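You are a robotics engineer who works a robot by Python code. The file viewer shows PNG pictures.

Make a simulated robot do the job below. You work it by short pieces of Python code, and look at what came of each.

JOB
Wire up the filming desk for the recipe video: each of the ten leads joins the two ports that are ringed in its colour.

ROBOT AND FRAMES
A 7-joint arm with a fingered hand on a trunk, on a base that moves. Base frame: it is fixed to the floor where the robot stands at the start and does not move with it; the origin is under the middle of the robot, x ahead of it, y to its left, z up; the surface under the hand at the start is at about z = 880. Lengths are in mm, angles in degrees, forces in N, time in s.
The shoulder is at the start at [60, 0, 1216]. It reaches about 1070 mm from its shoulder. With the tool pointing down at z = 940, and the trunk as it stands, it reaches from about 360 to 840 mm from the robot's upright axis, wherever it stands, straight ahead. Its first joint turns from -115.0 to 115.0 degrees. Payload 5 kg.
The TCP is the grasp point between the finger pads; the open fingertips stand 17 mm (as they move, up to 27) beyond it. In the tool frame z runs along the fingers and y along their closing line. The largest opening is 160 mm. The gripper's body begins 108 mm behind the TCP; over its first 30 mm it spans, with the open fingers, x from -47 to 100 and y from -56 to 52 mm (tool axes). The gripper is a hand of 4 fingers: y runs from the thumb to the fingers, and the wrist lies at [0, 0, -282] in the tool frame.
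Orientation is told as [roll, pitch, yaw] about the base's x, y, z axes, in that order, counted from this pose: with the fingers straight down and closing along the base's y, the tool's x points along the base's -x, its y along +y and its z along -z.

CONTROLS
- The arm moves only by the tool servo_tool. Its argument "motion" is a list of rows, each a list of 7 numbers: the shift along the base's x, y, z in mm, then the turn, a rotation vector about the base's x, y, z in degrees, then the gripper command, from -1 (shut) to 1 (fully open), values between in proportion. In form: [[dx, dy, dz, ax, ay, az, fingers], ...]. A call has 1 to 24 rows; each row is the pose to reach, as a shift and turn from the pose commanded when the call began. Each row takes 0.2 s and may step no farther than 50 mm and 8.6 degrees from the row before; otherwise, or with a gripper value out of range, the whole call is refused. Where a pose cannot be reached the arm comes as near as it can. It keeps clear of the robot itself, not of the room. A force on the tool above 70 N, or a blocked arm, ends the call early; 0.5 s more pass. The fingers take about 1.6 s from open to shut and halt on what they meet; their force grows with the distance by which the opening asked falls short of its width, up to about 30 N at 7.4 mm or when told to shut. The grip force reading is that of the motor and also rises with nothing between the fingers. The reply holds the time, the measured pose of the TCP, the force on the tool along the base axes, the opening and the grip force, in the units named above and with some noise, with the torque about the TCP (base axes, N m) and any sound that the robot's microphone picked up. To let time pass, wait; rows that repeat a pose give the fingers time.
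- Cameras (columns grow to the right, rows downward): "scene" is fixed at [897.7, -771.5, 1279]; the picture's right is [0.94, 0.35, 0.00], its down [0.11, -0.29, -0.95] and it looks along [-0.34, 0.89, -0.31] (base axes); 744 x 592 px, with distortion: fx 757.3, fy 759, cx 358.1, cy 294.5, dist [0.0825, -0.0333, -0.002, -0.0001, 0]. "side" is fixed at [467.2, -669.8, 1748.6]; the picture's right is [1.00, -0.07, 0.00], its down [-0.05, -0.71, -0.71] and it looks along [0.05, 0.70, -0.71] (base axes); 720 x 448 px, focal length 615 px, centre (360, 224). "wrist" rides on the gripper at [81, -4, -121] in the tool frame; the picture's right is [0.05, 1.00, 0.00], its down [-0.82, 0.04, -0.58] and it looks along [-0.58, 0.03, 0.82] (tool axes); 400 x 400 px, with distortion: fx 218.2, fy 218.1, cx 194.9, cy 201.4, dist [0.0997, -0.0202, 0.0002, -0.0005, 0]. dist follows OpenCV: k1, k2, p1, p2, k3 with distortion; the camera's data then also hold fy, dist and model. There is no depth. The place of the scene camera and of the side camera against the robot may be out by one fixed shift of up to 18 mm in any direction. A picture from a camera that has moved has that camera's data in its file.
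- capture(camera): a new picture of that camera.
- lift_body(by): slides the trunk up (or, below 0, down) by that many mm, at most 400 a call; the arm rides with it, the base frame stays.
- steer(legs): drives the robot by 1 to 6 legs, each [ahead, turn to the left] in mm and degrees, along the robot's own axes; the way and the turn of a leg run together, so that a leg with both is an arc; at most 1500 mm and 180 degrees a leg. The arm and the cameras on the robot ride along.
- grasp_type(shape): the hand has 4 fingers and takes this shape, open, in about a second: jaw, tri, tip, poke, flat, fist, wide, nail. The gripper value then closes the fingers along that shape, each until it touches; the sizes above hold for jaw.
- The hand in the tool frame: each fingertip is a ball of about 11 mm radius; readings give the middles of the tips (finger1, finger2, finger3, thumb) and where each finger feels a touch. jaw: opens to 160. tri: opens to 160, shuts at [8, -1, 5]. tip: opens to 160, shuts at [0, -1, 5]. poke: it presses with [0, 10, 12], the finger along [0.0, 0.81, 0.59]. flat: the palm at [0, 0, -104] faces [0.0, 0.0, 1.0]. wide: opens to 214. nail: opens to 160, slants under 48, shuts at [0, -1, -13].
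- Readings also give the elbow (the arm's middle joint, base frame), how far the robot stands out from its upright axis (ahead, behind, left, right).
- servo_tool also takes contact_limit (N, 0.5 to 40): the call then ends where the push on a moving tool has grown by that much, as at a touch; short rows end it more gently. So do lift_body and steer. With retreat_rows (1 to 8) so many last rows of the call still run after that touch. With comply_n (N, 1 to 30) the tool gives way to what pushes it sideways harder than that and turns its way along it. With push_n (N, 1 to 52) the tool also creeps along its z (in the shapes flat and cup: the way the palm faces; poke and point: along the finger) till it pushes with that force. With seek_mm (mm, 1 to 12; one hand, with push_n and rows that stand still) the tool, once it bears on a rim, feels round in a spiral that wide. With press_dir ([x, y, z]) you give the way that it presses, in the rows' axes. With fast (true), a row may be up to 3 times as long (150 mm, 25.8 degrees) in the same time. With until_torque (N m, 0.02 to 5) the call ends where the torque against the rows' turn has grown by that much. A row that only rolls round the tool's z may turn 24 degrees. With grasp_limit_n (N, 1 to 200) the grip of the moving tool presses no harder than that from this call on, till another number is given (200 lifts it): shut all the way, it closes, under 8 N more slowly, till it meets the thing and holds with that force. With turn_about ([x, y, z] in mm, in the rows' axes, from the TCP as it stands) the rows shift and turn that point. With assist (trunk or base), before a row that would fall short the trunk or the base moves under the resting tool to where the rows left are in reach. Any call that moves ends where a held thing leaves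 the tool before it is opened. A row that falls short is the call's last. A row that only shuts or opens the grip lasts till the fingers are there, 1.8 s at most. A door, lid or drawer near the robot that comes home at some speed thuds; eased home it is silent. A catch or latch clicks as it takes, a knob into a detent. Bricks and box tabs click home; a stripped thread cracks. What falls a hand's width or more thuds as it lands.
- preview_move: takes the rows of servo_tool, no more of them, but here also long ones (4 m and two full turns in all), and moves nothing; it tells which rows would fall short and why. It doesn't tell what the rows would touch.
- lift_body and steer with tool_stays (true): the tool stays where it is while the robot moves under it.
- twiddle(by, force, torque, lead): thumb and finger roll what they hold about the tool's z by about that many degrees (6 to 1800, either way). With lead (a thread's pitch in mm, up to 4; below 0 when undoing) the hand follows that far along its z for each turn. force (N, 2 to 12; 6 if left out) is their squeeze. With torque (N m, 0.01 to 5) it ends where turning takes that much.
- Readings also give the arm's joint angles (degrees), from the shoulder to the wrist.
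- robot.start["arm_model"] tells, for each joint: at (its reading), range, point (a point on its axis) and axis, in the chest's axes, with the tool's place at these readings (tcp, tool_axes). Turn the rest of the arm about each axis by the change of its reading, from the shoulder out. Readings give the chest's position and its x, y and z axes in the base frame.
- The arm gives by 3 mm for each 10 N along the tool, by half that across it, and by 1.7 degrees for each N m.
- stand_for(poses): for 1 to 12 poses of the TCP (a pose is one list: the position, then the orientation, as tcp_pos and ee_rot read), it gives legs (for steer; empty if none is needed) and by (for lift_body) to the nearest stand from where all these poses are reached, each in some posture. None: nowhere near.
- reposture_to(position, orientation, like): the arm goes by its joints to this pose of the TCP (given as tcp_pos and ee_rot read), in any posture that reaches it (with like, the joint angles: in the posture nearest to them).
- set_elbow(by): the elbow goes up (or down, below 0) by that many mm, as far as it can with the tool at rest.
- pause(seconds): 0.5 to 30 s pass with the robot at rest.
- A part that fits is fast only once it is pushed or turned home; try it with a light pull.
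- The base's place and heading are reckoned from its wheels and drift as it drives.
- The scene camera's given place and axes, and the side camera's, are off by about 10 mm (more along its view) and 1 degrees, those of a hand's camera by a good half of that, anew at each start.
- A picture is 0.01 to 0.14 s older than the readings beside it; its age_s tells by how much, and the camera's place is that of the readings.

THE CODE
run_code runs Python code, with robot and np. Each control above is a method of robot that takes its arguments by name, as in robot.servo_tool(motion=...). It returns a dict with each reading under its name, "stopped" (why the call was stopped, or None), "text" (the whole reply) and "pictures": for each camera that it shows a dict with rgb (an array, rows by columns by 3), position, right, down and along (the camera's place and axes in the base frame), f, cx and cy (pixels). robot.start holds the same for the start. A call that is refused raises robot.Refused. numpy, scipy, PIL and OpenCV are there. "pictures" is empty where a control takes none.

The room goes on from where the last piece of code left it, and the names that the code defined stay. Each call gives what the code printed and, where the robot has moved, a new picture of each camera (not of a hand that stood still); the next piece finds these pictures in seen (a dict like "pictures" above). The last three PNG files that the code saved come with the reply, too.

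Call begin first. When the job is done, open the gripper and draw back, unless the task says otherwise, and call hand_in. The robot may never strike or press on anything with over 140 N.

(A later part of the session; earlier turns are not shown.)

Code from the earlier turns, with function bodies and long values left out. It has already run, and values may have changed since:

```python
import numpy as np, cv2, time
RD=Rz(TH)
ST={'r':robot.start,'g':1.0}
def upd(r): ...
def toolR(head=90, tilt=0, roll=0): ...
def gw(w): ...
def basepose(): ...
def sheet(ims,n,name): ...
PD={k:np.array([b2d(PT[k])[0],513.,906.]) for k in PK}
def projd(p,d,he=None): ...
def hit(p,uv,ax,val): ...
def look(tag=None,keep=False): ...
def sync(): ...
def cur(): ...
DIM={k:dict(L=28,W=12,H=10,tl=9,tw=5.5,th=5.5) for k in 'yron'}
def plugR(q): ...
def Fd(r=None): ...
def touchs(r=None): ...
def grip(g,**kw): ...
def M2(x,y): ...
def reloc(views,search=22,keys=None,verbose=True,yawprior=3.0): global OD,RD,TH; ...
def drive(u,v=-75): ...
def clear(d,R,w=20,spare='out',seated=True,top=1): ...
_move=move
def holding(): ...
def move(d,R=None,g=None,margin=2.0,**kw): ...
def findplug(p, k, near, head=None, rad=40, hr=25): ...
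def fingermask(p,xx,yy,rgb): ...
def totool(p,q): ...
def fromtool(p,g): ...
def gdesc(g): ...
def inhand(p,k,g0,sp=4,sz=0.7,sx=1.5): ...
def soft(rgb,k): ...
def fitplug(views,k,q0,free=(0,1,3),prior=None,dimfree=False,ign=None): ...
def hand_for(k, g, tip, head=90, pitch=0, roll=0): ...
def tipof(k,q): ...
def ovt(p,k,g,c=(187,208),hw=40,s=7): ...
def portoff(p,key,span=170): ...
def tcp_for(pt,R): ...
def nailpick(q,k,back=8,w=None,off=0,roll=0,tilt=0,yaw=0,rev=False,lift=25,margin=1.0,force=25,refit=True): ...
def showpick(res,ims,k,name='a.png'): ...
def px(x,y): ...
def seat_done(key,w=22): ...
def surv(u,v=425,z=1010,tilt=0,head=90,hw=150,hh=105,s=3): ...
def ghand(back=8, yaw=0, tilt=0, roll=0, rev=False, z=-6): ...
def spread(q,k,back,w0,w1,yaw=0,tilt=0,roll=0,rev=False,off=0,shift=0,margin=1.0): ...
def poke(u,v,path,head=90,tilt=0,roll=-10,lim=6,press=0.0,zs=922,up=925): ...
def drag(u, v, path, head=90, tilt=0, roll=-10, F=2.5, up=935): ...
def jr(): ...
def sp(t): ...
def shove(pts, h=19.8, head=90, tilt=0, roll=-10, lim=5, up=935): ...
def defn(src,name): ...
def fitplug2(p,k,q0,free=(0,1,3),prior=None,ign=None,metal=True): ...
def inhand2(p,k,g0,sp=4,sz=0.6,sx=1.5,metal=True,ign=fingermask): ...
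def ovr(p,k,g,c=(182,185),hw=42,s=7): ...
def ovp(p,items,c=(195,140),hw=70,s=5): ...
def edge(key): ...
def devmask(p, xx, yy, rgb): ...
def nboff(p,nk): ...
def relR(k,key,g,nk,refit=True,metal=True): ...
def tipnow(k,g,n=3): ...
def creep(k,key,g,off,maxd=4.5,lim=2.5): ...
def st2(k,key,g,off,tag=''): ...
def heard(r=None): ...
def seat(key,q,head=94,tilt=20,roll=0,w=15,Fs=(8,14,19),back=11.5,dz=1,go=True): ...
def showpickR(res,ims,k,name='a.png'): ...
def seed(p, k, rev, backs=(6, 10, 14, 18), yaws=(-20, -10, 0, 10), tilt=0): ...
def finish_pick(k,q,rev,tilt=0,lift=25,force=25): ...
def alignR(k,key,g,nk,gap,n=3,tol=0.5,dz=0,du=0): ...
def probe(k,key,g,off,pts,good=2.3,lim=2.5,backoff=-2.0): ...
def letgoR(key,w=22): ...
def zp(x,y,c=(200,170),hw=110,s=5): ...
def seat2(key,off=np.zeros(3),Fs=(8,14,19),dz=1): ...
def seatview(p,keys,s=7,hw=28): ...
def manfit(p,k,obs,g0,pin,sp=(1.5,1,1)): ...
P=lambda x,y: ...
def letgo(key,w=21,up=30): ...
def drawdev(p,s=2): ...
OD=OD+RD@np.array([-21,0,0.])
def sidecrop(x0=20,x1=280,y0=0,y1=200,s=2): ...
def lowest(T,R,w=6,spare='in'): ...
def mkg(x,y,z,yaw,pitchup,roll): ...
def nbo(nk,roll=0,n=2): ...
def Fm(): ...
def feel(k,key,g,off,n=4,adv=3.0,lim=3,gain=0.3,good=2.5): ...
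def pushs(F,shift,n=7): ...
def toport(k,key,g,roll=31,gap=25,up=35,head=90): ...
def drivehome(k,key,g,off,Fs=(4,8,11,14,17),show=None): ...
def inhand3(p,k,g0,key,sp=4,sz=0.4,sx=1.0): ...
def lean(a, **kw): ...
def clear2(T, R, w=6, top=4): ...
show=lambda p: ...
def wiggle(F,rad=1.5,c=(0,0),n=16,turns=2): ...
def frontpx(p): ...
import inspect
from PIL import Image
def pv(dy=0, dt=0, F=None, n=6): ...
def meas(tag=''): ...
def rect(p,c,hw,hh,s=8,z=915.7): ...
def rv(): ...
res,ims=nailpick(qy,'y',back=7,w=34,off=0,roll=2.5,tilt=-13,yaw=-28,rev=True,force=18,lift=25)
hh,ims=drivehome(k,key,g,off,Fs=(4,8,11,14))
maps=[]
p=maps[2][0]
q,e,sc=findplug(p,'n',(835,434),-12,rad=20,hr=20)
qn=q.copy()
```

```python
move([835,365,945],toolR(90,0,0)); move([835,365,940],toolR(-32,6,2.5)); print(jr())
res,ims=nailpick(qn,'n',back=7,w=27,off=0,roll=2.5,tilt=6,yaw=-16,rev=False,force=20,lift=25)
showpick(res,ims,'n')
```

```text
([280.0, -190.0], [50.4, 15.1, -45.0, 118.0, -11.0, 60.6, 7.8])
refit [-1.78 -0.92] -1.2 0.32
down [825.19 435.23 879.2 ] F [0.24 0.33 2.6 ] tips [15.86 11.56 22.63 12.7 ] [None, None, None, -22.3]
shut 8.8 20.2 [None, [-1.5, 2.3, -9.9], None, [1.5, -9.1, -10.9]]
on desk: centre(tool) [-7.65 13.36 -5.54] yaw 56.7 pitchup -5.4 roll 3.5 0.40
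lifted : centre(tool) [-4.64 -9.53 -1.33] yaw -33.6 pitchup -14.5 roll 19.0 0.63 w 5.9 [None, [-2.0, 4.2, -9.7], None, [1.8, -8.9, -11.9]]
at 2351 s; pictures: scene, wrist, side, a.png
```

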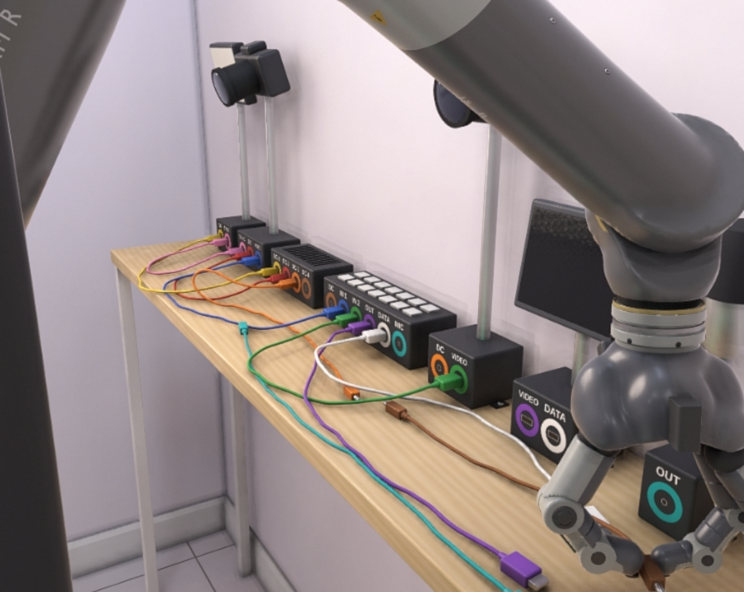

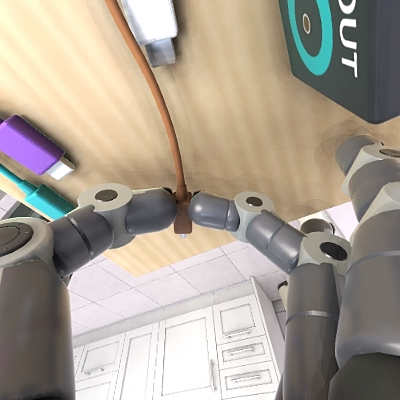

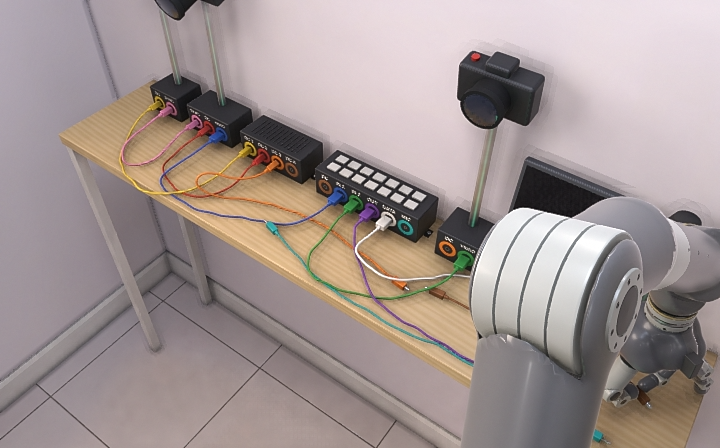

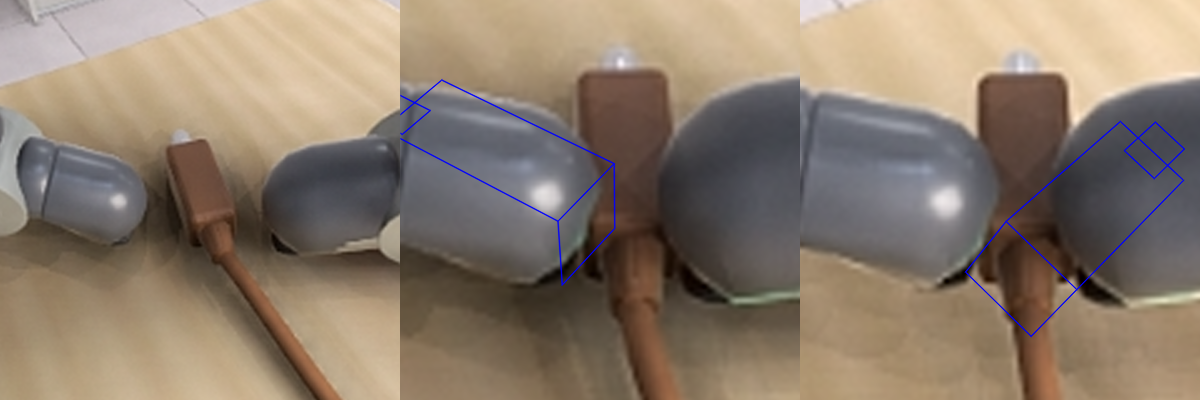

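```python
pb,pc=ims[1],ims[2]
for nm,pp in(('b',pb),('c',pc)):
    a=pp['rgb']; 
    for (x,y) in ((183,228),(183,218),(183,205),(183,190),(170,240),(195,238),(200,180),(165,180),(183,250),(150,170)):
        c=a[y-1:y+2,x-1:x+2].reshape(-1,3).mean(0); print(nm,(x,y),c.round(0),(c/c.sum()).round(3),soft(a[y:y+1,x:x+1],'n').round(2))
g0=ghand(7,0,6,2.5,False); print(gdesc(g0))
sheet([ovt(pb,'n',g0,s=5),ovt(pc,'n',g0,s=5),np.array(cv2.resize((np.dstack([soft(pc['rgb'],'n')]*3)[168:248,147:227][::-1,::-1]*255).astype(np.uint8),(400,400)))],3,'a.png')
```

```text
b (183, 228) [106.  78.  65.] [0.43 0.31 0.26] [[0.1]]
b (183, 218) [90. 67. 58.] [0.42 0.31 0.27] [[0.08]]
b (183, 205) [89. 61. 49.] [0.45 0.31 0.24] [[0.35]]
b (183, 190) [71. 46. 31.] [0.48 0.31 0.21] [[1.]]
b (170, 240) [202. 179. 146.] [0.38 0.34 0.28] [[0.]]
b (195, 238) [187. 166. 133.] [0.39 0.34 0.27] [[0.]]
b (200, 180) [92. 77. 58.] [0.41 0.34 0.26] [[0.]]
b (165, 180) [116. 103.  83.] [0.38 0.34 0.27] [[0.]]
b (183, 250) [210. 186. 150.] [0.39 0.34 0.27] [[0.]]
b (150, 170) [176. 154. 122.] [0.39 0.34 0.27] [[0.]]
c (183, 228) [108.  81.  68.] [0.42 0.31 0.27] [[0.08]]
c (183, 218) [89. 67. 57.] [0.42 0.32 0.27] [[0.]]
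c (183, 205) [82. 59. 48.] [0.44 0.31 0.25] [[0.27]]
c (183, 190) [84. 56. 38.] [0.47 0.32 0.21] [[1.]]
c (170, 240) [233. 206. 169.] [0.38 0.34 0.28] [[0.]]
c (195, 238) [228. 202. 165.] [0.38 0.34 0.28] [[0.]]
c (200, 180) [155. 134. 106.] [0.39 0.34 0.27] [[0.]]
c (165, 180) [155. 132. 107.] [0.39 0.34 0.27] [[0.]]
c (183, 250) [241. 216. 180.] [0.38 0.34 0.28] [[0.]]
c (150, 170) [177. 149. 119.] [0.4  0.34 0.27] [[0.]]
centre(tool) [-6.96 -0.8  -5.27] yaw 0.0 pitchup -6.0 roll -2.5
at 2351 s; pictures: a.png
```

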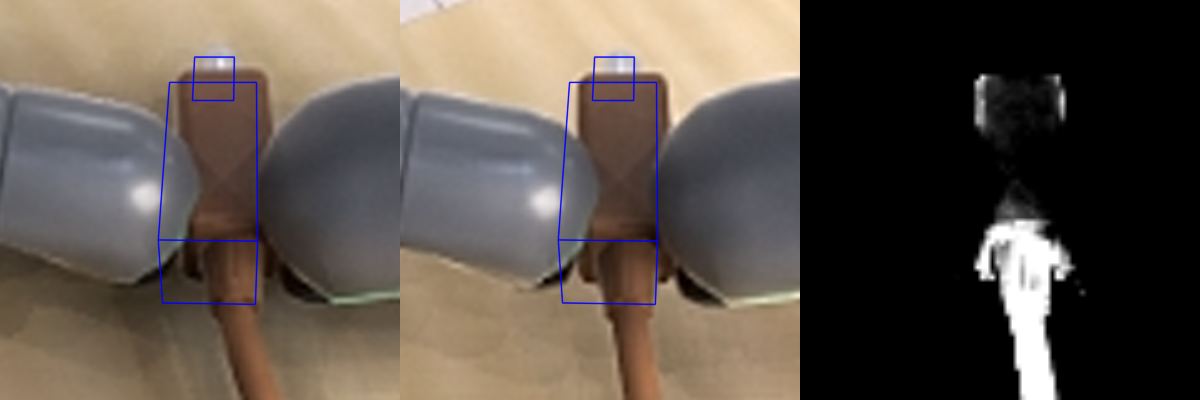

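```python
_soft0=soft
def soft(rgb,k):
    if k!='n': return _soft0(rgb,k)
    a=np.asarray(rgb,float)+1e-3; gr=a[...,1]/a[...,0]; bg=a[...,2]/a[...,1]
    return np.clip((0.85-gr)/0.07,0,1)*np.clip((1.02-bg)/0.08,0,1)*np.clip((gr-0.45)/0.08,0,1)*np.clip((a[...,0]-30)/15,0,1)*np.clip((215-a[...,0])/25,0,1)
qb,e=fitplug([pb],'n',np.r_[fromtool(pb,g0)[:2],885.7,fromtool(pb,g0)[3],0,0],ign=fingermask)[:2]; gd=totool(pb,qb); print('desk',gdesc(gd),e)
g,q1,e1=inhand(pc,'n',gd,sp=3,sz=0.35,sx=1.0); print(gdesc(g),e1)
sheet([ovt(pb,'n',gd,s=5),ovt(pc,'n',g,s=5),np.array(cv2.resize((np.dstack([soft(pc['rgb'],'n')]*3)[168:248,147:227][::-1,::-1]*255).astype(np.uint8),(400,400)))],3,'a.png')
print(ST['r']['finger_force'],ST['r']['grip_width']); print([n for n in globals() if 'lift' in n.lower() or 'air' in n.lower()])
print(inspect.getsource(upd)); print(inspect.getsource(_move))
```

```text
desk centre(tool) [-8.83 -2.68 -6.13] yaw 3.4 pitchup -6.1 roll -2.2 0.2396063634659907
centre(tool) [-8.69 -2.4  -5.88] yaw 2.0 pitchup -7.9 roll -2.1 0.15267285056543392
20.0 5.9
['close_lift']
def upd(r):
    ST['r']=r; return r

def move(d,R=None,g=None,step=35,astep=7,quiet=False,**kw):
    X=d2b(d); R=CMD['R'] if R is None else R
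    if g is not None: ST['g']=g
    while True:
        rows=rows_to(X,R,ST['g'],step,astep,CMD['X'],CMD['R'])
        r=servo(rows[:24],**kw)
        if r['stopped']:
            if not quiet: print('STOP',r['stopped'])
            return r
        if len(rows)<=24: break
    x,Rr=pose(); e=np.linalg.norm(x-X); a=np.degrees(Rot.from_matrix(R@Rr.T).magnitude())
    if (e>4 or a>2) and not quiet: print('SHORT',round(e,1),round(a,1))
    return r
at 2351 s; pictures: a.png
```

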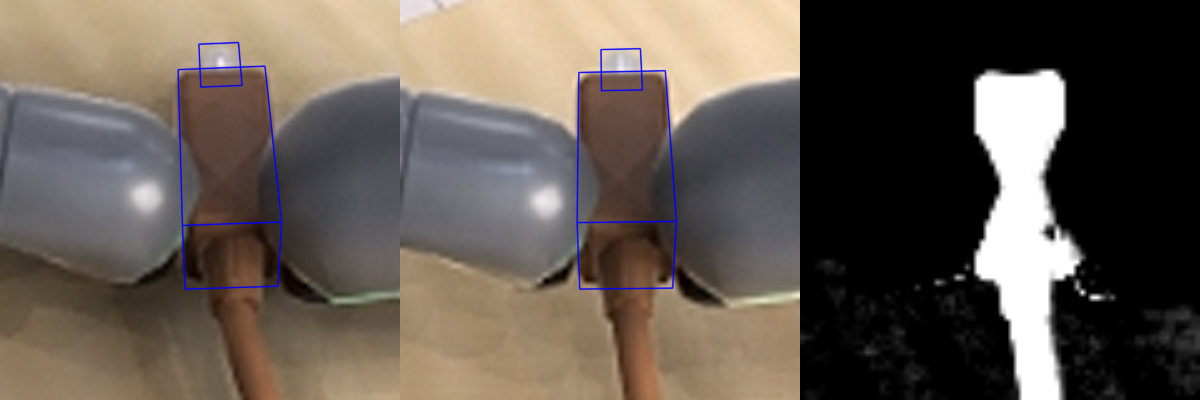

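```python
gN=g
R=toolR(-12,3,2.5)
print([clear([848,395,z],R,6,'in') for z in (920,980,1040,1100,1160,1220)])
move([848,395,915],R,step=10); move([848,395,1000],R,step=12); print(Fd())
def lift(by,**kw):
    r=upd(robot.lift_body(by=by,**kw)); sync(); print('lift',cur().round(1),Fd(),r['stopped'],holding()); return r
lift(130); s1=robot.capture(camera='scene')['pictures']['scene']['rgb']; lift(130)
Image.fromarray(s1).save('a.png')
```

```text
[(30.1, 'f1', 'mic'), (30.7, 'f1', 'michead'), (30.7, 'f1', 'michead'), (30.7, 'f1', 'michead'), (30.7, 'f1', 'michead'), (42.5, 'f1', 'michead')]
[-1.17 -0.47 -0.4 ]
lift [ 849.   395.9 1129.8] [-0.99  0.08  0.7 ] None True
lift [ 848.6  395.6 1258.4] [ 0.17 -0.51 -0.4 ] None True
at 2359 s; pictures: scene, wrist, side, a.png
```

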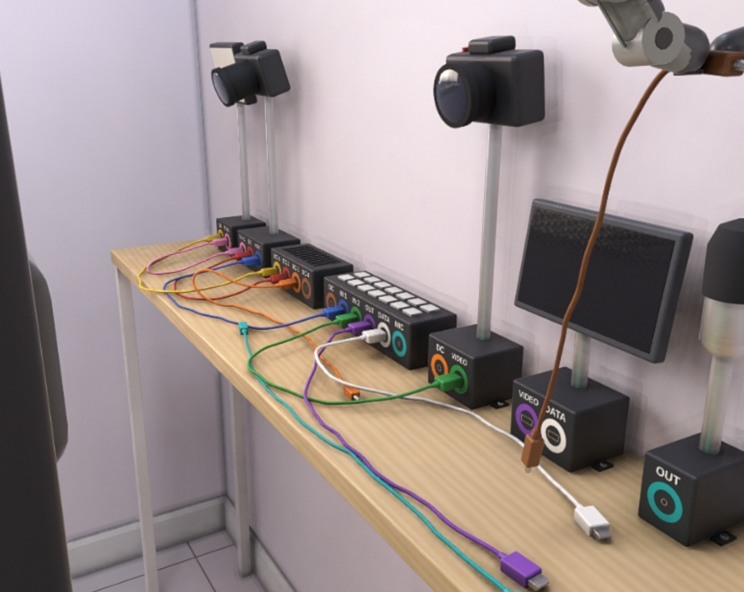

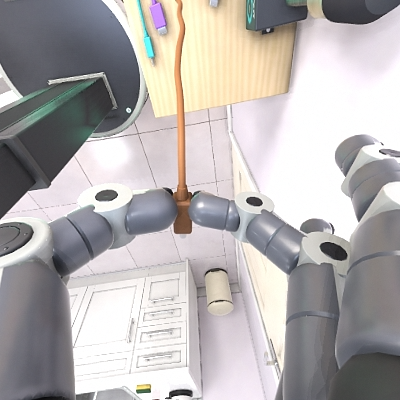

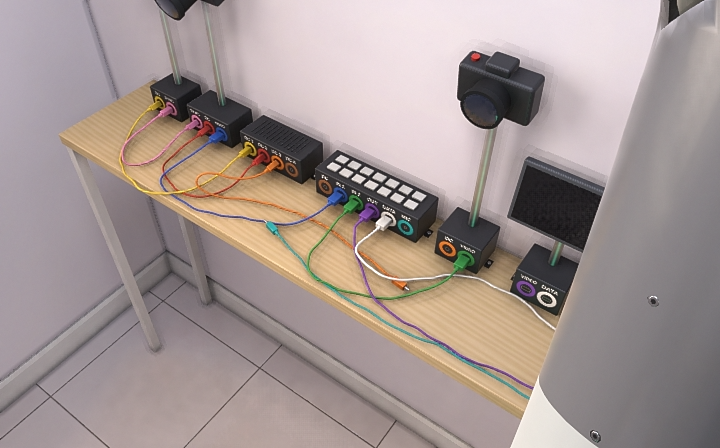

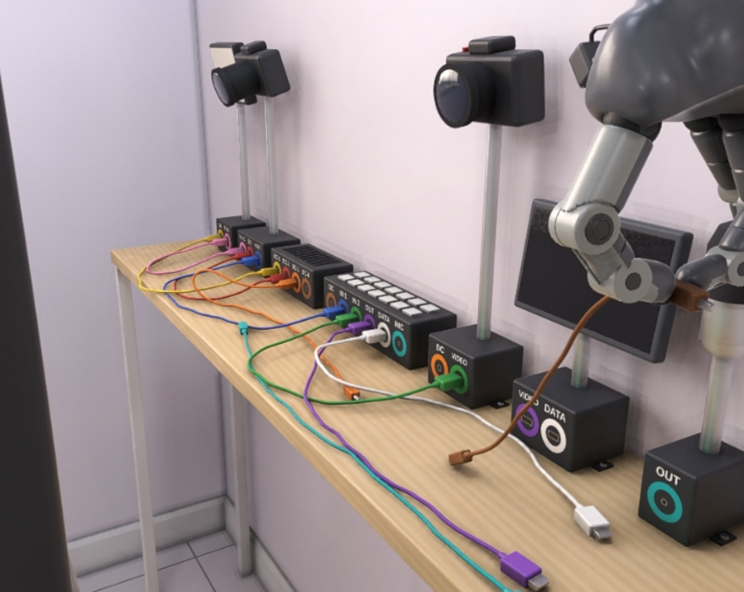

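```python
c=cur(); move([820,400,c[2]],toolR(90,3,2.5),astep=4); print(cur(),jr())
drive(330); print(basepose(),cur())
move([300,455,c[2]],toolR(90,3,0),step=8); upd(robot.pause(seconds=3)); print(holding(),ST['r']['finger_force'])
p=look(); reloc(p); Image.fromarray(drawdev(p)).save('a.png')
```

```text
[ 820.   400.  1258.4] ([360.0, -50.0], [69.4, 9.9, -27.1, 111.0, -9.8, 68.1, -120.0])
(np.float64(332.19204312128346), np.float64(-75.08528244215186), np.float64(180.95414461423462)) [ 281.96  399.3  1258.9 ]
True 19.4
reloc: too few rings 1
at 2376 s; pictures: scene, wrist, side, a.png
```

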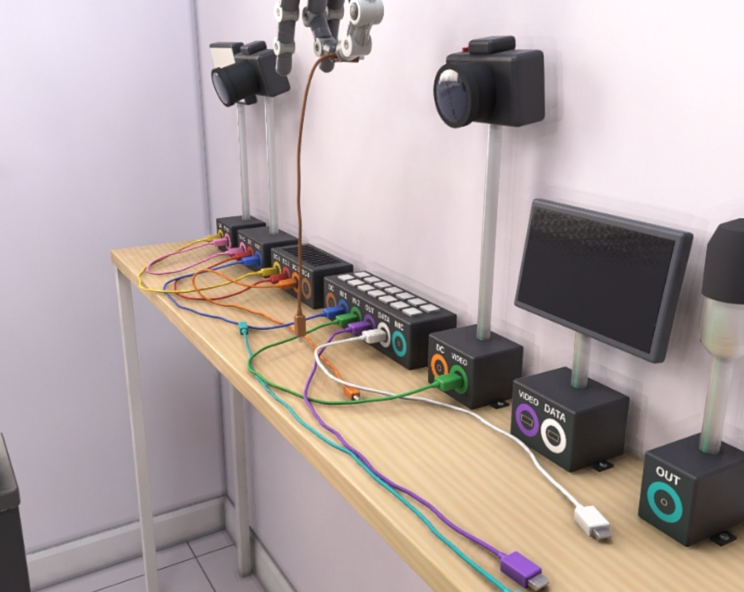

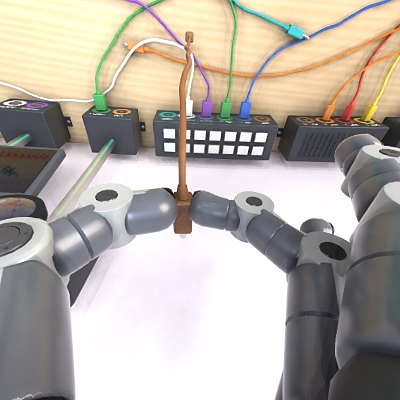

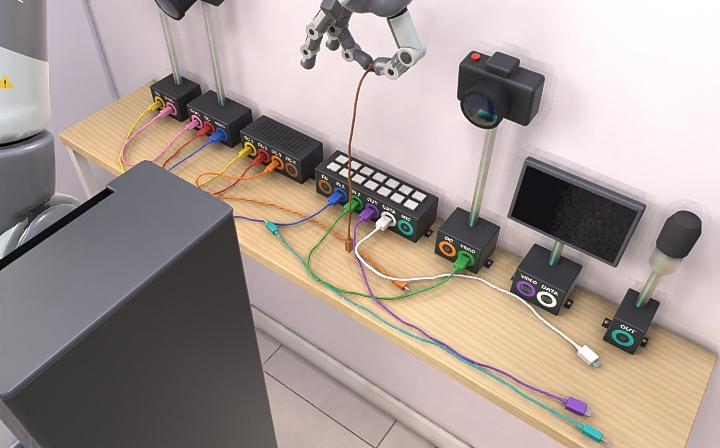

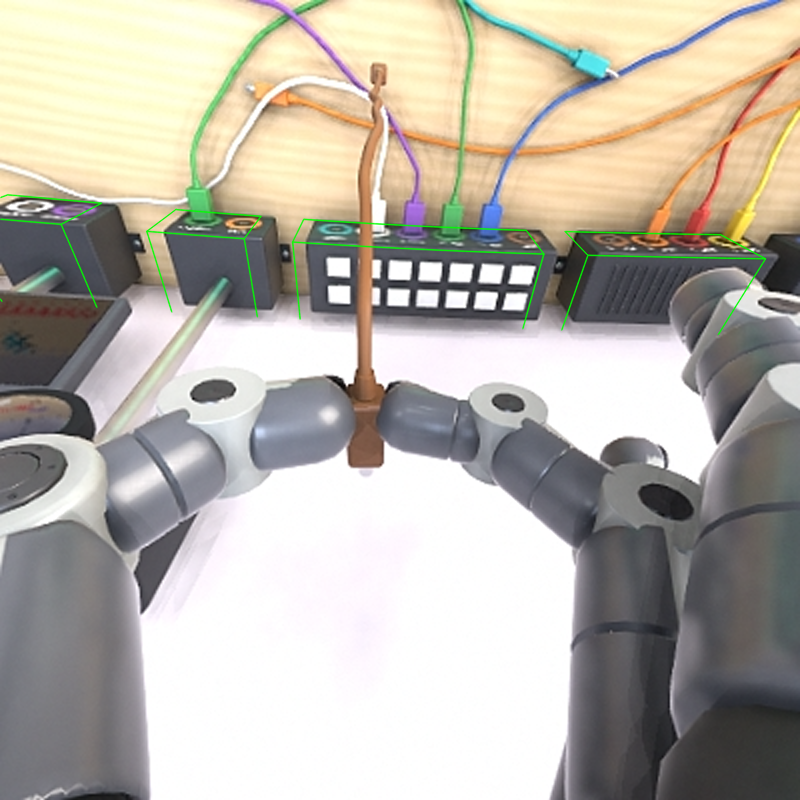

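```python
def shiftframe(du,dv=0):
    global OD
    OD=OD+RD@np.array([du,dv,0.])
print(hit(p,np.array([352,212])/2*1.0,2,909.8) if 0 else '')
for key_,uv in (('bS',(491,232)),('gS',(452,232)),('gC',(201,215))):
    print(key_,hit(p,np.array(uv)/2-0.5,2,915.5)-PD[key_])
shiftframe(-15,0); p=look(); reloc(p,search=10); Image.fromarray(drawdev(p)).save('a.png')
print(cur(),hit(p,np.array([189,37.]),2,955))
```

```text
bS [-16.43  -7.43   5.7 ]
gS [-15.68  -5.95   5.7 ]
gC [-14.54  -7.09   5.7 ]
reloc [ 0.92 -1.09  0.17] ['yP', 'nS', 'wM'] rms 0.24 base [344.71 -74.26 180.69]
[ 313.92  455.93 1258.4 ] [320.13 390.02 955.  ]
at 2376 s; pictures: a.png
```

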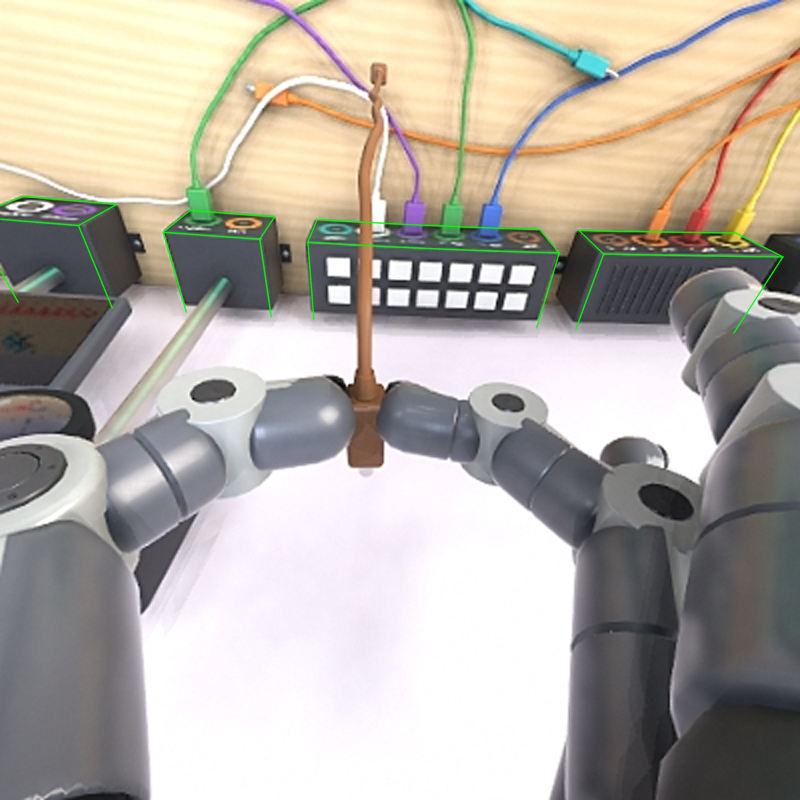

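```python
move([302,458,1258],step=6); upd(robot.pause(seconds=2))
lift(-35); ims=[]
def snap_side(x0=200,x1=480,y0=130,y1=330,s=2):
    a=robot.capture(camera='side')['pictures']['side']['rgb']; return cv2.resize(np.ascontiguousarray(a[y0:y1,x0:x1]),None,fx=s,fy=s,interpolation=cv2.INTER_CUBIC)
ims.append(snap_side())
move(cur()+[-10,-4,-14],step=4); ims.append(snap_side())
move(cur()+[-40,-16,-22],step=6); ims.append(snap_side())
move(cur()+[-45,-14,-30],step=6); ims.append(snap_side()); print(cur())
sheet(ims,2,'a.png')
```

```text
lift [ 302.   458.2 1223.3] [ 0.31  0.26 -0.9 ] None True
[ 206.97  424.22 1157.3 ]
at 2386 s; pictures: scene, wrist, side, a.png
```

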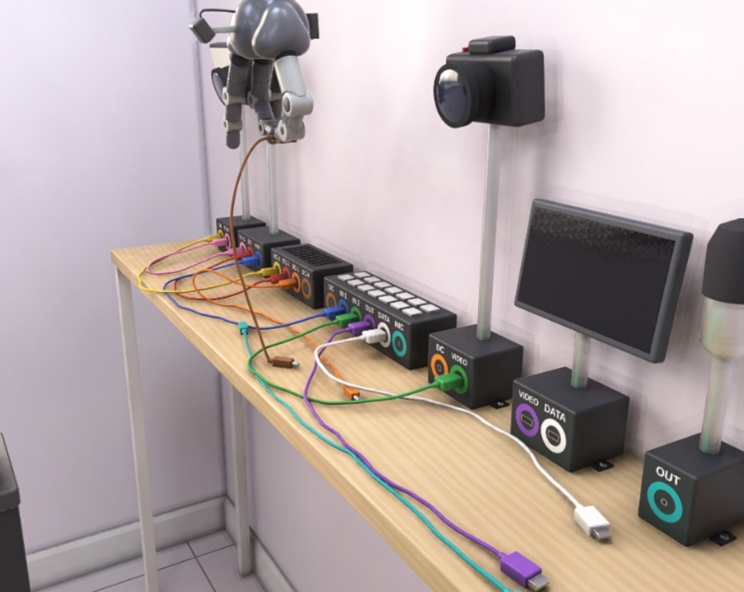

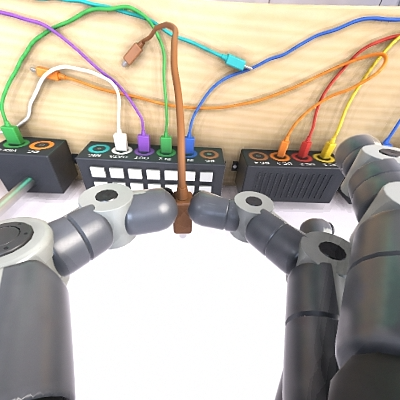

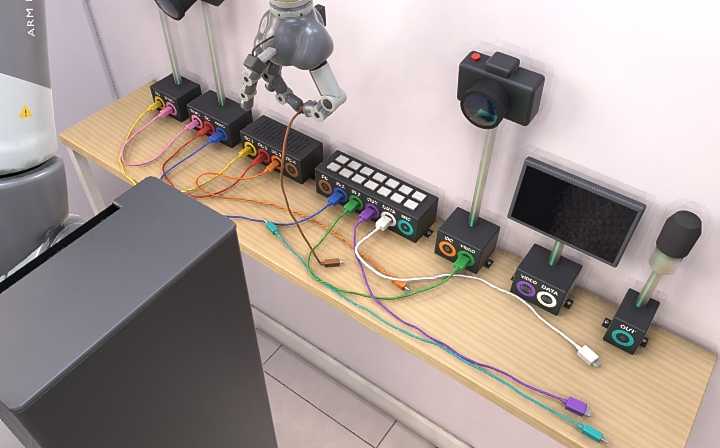

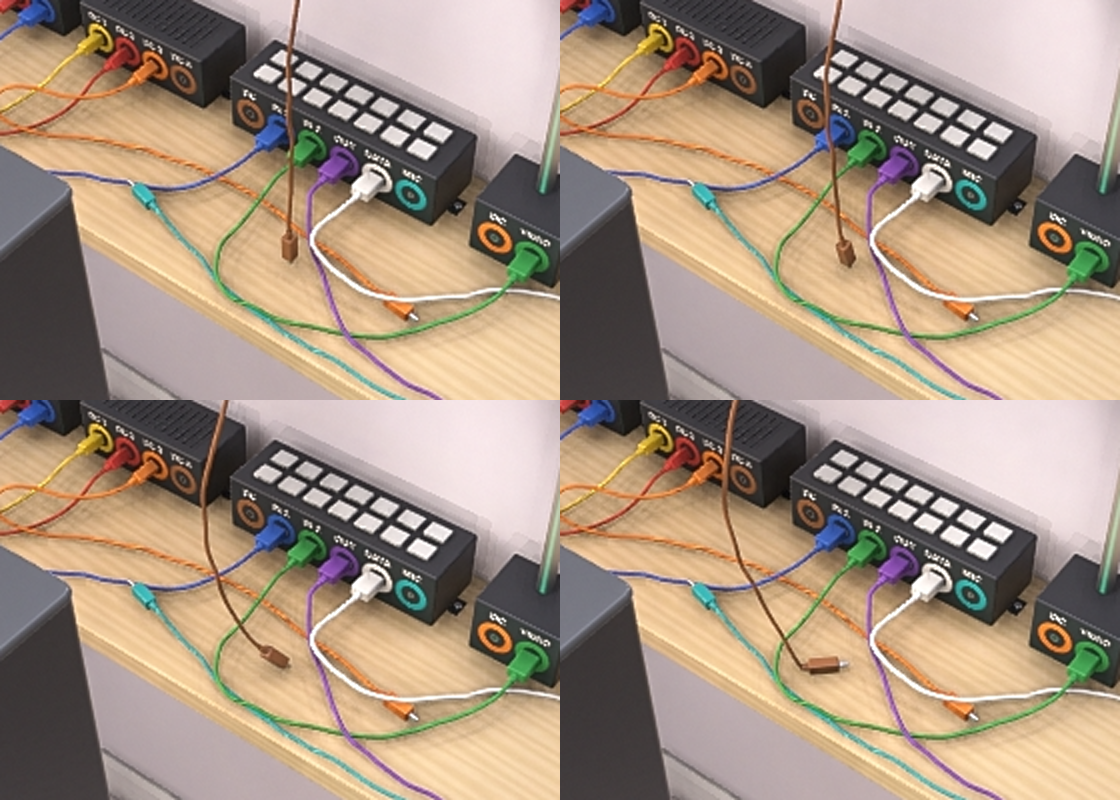

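```python
lift(-110); move([200,420,1085],step=10); lift(-115)
drive(230); print(cur(),basepose())
move([90,425,975],toolR(90,3,2)); p=look(); reloc(p,search=12)
g,q1,e1=inhand(p,'n',gN,sp=2,sz=0.3,sx=1.0); print(gdesc(g),e1,ST['r']['finger_force'])
key='nP'
for roll in (28,31,34):
    T,R=hand_for('n',g,PD[key]+[0,9,0],90,0,roll); print(roll,T.round(1),clear2(T,R,6,top=5))
sheet([cv2.resize(drawdev(p),(600,600)),cv2.resize(ovt(p,'n',g,s=7),(600,600))],2,'a.png')
```

```text
lift [ 206.8  422.5 1048.8] [ 0.37 -0.6  -0.2 ] None True
lift [199.3 421.2 970.8] [ 0.52 -0.61  0.4 ] None True
[ 82.14 418.14 970.2 ] (np.float64(225.17867373186027), np.float64(-72.00361361974223), np.float64(180.88818547562136))
reloc: too few rings 0
centre(tool) [-8.64 -2.25 -5.77] yaw 1.5 pitchup -7.6 roll 1.4 0.3339591747680474 19.4
28 [ 76.5 491.5 904.8] [(-10.5, 'f3', 'power'), (5.9, 'finger', 'plugoP'), (11.4, 'thumb', 'desk'), (12.4, 'finger', 'sroP'), (14.5, 'thumb', 'switch')]
31 [ 76.2 491.5 905.1] [(-9.3, 'f3', 'power'), (7.2, 'finger', 'plugoP'), (9.4, 'thumb', 'desk'), (13.7, 'finger', 'sroP'), (14.4, 'thumb', 'switch')]
34 [ 76.  491.5 905.4] [(-4.8, 'f3', 'power'), (7.4, 'thumb', 'desk'), (8.5, 'finger', 'plugoP'), (14.3, 'thumb', 'switch'), (15.0, 'finger', 'sroP')]
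at 2393 s; pictures: scene, wrist, side, a.png
```

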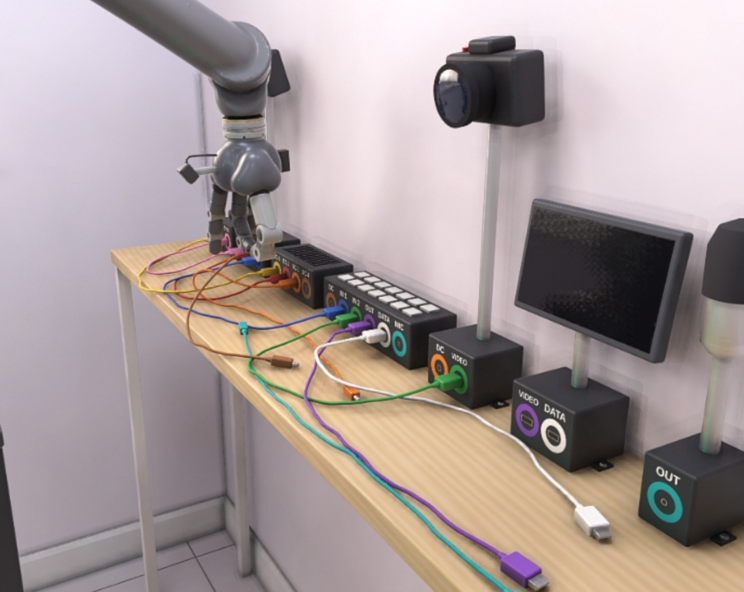

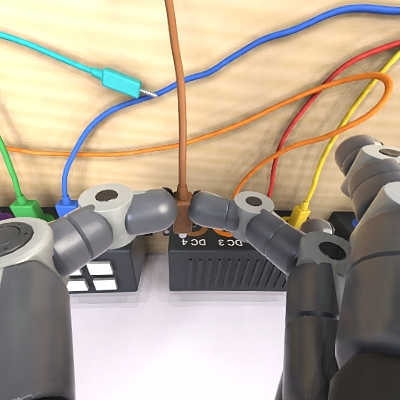

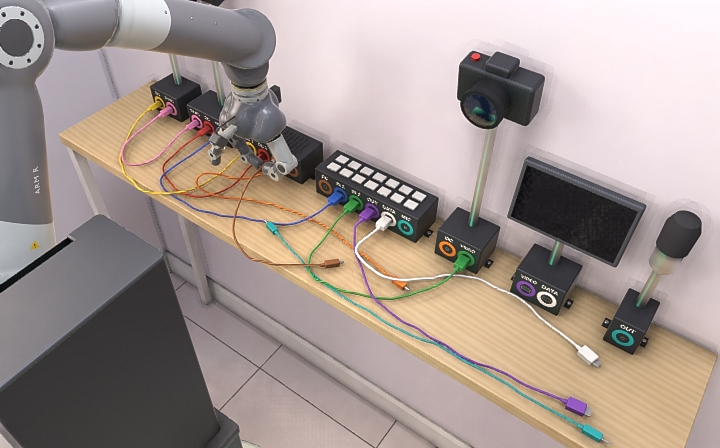

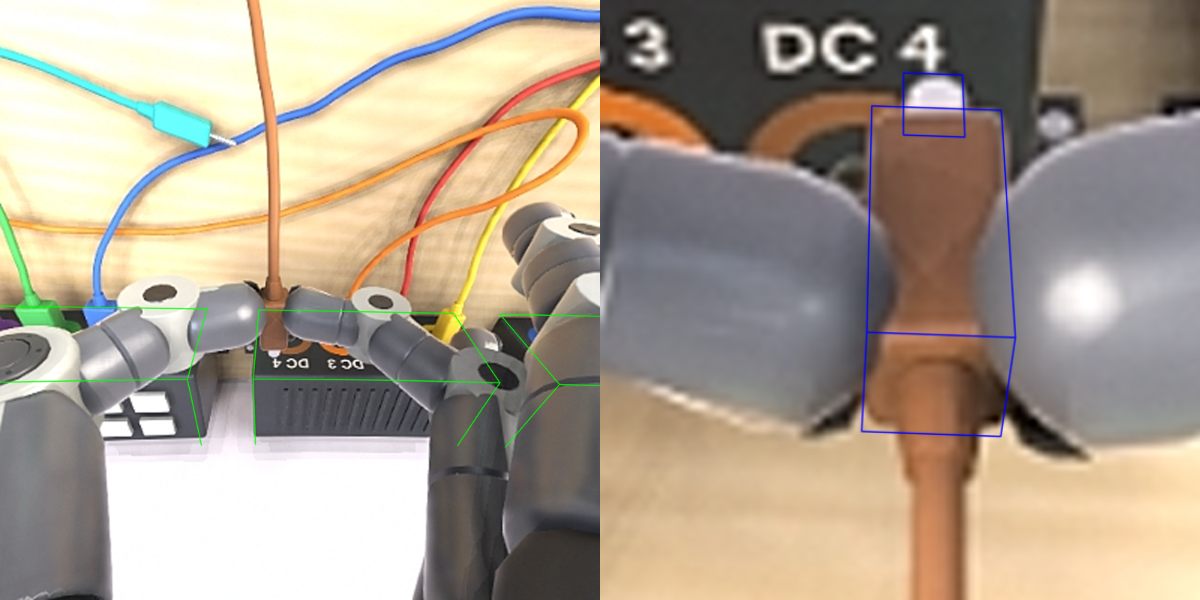

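```python
g=gN; print(ST['r']['fingertips'])
for roll in (33,35,36,37,39):
    T,R=hand_for('n',g,PD[key]+[0,9,0],90,0,roll); print(roll,T.round(1),clear2(T,R,6,top=3), (T+RD.T@R@np.array(ST['r']['fingertips'][2])).round(1))
move([110,455,975],toolR(90,3,2)); p=look(); reloc(p,search=10)
Image.fromarray(drawdev(p)).save('a.png')
```

```text
[[29.7, 95.2, 4.9], [-0.6, 12.0, -11.6], [-30.0, 95.1, 5.2], [-0.2, -16.4, -14.2]]
33 [ 75.5 491.5 905.6] [(-1.1, 'f3', 'power'), (5.7, 'thumb', 'desk'), (9.4, 'finger', 'plugoP')] [ -1.7 525.1 959.2]
35 [ 75.4 491.5 905.8] [(1.7, 'f3', 'power'), (4.4, 'thumb', 'desk'), (10.2, 'finger', 'plugoP')] [  0.  525.1 962. ]
36 [ 75.3 491.5 905.9] [(3.1, 'f3', 'power'), (3.7, 'thumb', 'desk'), (10.7, 'finger', 'plugoP')] [  1.  525.1 963.5]
37 [ 75.3 491.5 906.1] [(3.1, 'thumb', 'desk'), (4.5, 'f3', 'power'), (11.1, 'finger', 'plugoP')] [  1.9 525.1 964.9]
39 [ 75.1 491.5 906.3] [(1.8, 'thumb', 'desk'), (7.3, 'f3', 'power'), (11.9, 'finger', 'plugoP')] [  3.9 525.1 967.6]
reloc: too few rings 1
at 2394 s; pictures: scene, wrist, side, a.png
```

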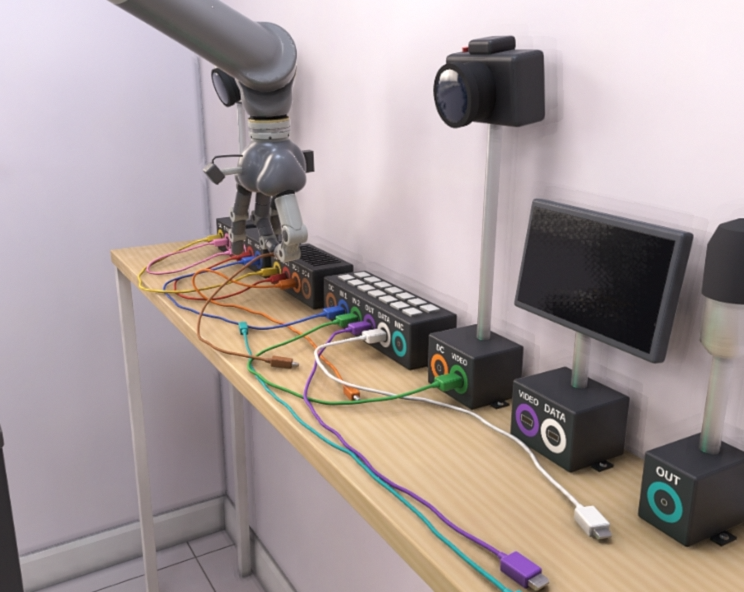

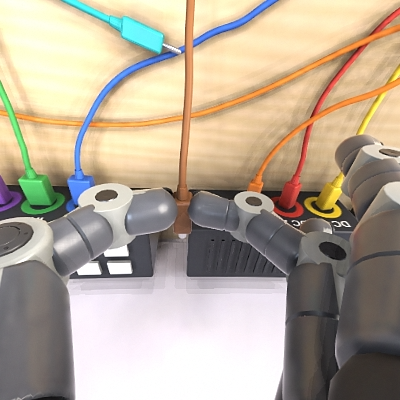

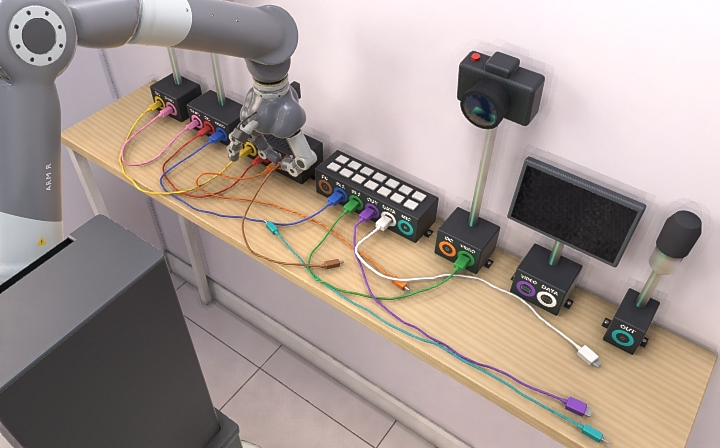

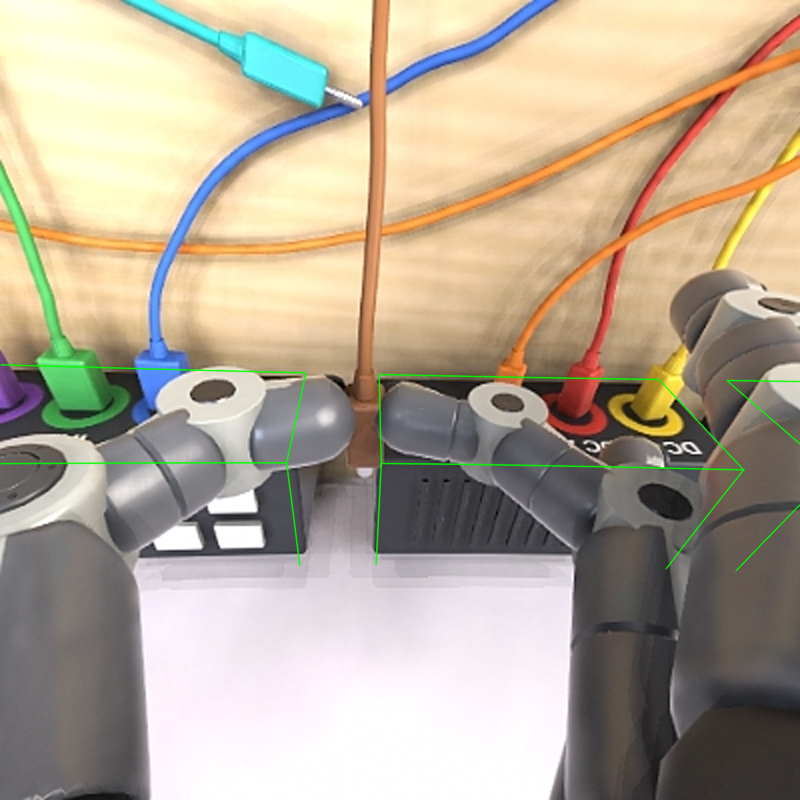

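```python
move([105,395,985],toolR(90,3,2)); p1=look(); move([100,395,955],toolR(90,7,2)); p2=look(); reloc([p1,p2],search=10)
move([82,410,925],toolR(90,7,20)); p=look(); g,q1,e1=inhand(p,'n',gN,sp=1.5,sz=0.3,sx=1.0); print(gdesc(g),e1); print('portoff',portoff(p,key))
ims=[ovt(p,'n',g,hw=50,s=5)]
T,R=hand_for('n',g,PD[key]+[0,-25,3],90,0,36); print(clear2(T,R,6)); r=move(T,R,step=6,astep=4,contact_limit=3,margin=None); p=look(); print('portoff',portoff(p,key),Fd(),touchs())
ims.append(ovt(p,'n',g,hw=50,s=5)); sheet(ims,2,'a.png')
```

```text
reloc [-1.48 -0.04 -0.12] ['oP', 'nP', 'oP', 'nP', 'nS'] rms 0.18 base [227.95 -71.6  181.01]
centre(tool) [-8.42 -2.6  -6.17] yaw 0.4 pitchup -6.5 roll -2.1 0.19351767381947105
portoff [-0.32  2.    0.  ]
[(6.8, 'thumb', 'desk'), (18.9, 'f3', 'power'), (25.5, 'finger', 'sroP'), (26.6, 'finger', 'plugoP')]
portoff None [-0.04  0.36  0.1 ] [None, [0.6, 4.0, -12.2], None, [1.0, -7.7, -11.2]]
at 2399 s; pictures: scene, wrist, side, a.png
```

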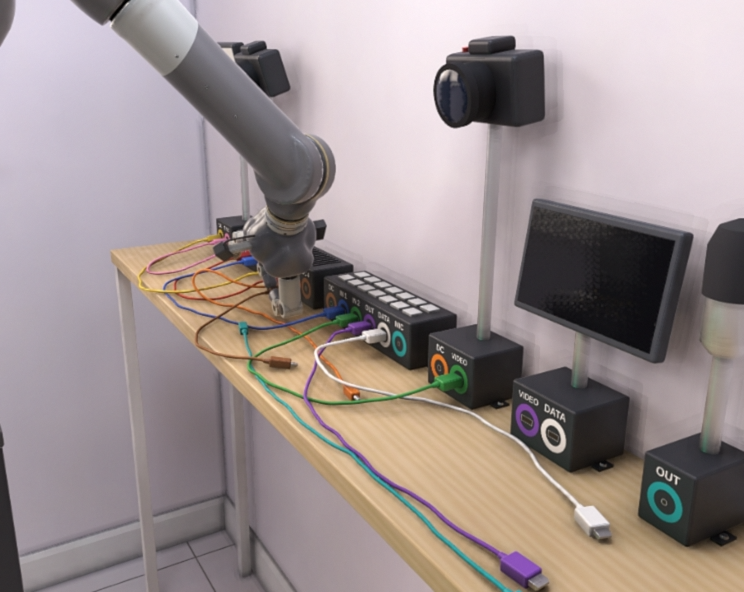

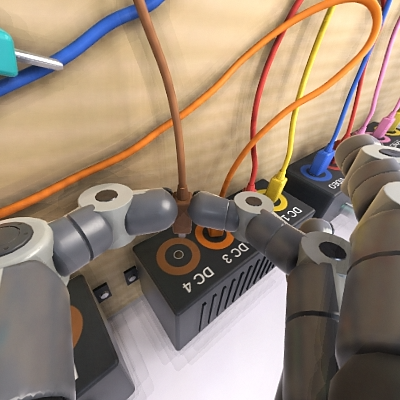

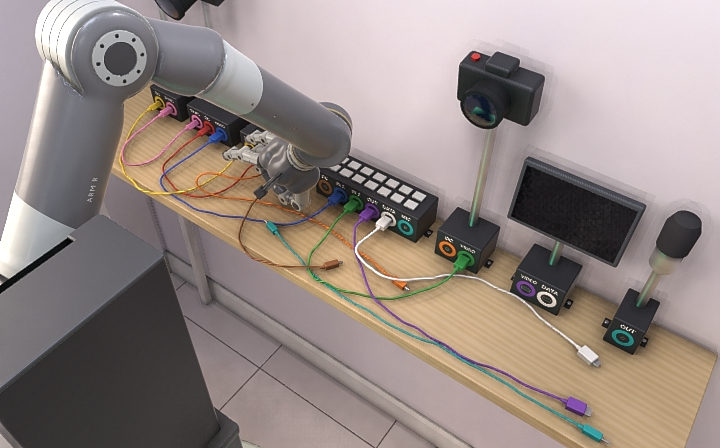

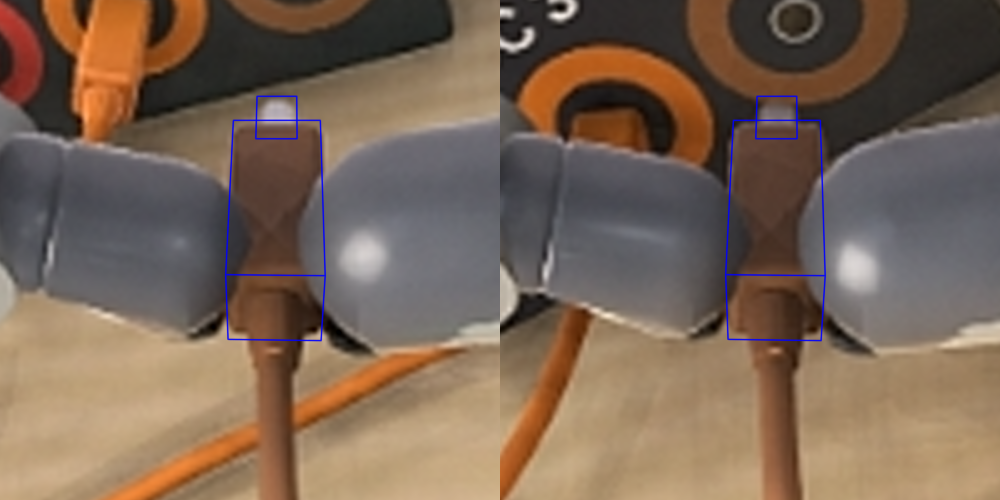

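```python
def holepix(p,key,rad=7):
    # centre of the small bright ring round a round port's hole, by matching an ellipse drawn on the face
    best=None; gray=cv2.GaussianBlur(np.asarray(p['rgb'],np.float32).mean(-1),(0,0),0.5); th=np.linspace(0,2*np.pi,32,endpoint=False)
    from scipy.ndimage import map_coordinates
    def ring(c,r): 
        uv=projd(p,c+np.c_[r*np.cos(th),0*th,r*np.sin(th)]); return map_coordinates(gray,[uv[:,1],uv[:,0]],order=1)
    r0=DIM[key[0]]['tw']/2+0.6
    for step,rng,c0 in ((0.5,4,None),(0.1,0.5,1)):
        c0=PD[key] if c0 is None else best[1]
        for du in np.arange(-rng,rng+.01,step):
            for dz in np.arange(-rng,rng+.01,step):
                c=c0+[du,0,dz]; s=np.median(ring(c,r0)-0.5*ring(c,r0+1.8)-0.5*ring(c,r0-1.6))
                if best is None or s>best[0]: best=(s,c)
    return best[1]-PD[key],best[0]
print(holepix(p,key))
T,R=hand_for('n',g,PD[key]+[0,-14,1],90,0,36); r=move(T,R,step=4,contact_limit=3,margin=None); p=look(); o,s_=holepix(p,key); print(o,s_,Fd(),'tip',tipof('n',fromtool(p,g))-PD[key])
im=np.array(ovt(p,'n',g,c=(185,230),hw=40,s=8)); Image.fromarray(im).save('a.png')
```

```text
(array([0.8, 0. , 1.1]), np.float32(45.80895))
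[0.8 0.  0. ] 41.246124 [1.   0.06 0.2 ] tip [ -0.5  -12.69   1.37]
at 2400 s; pictures: scene, wrist, side, a.png
```

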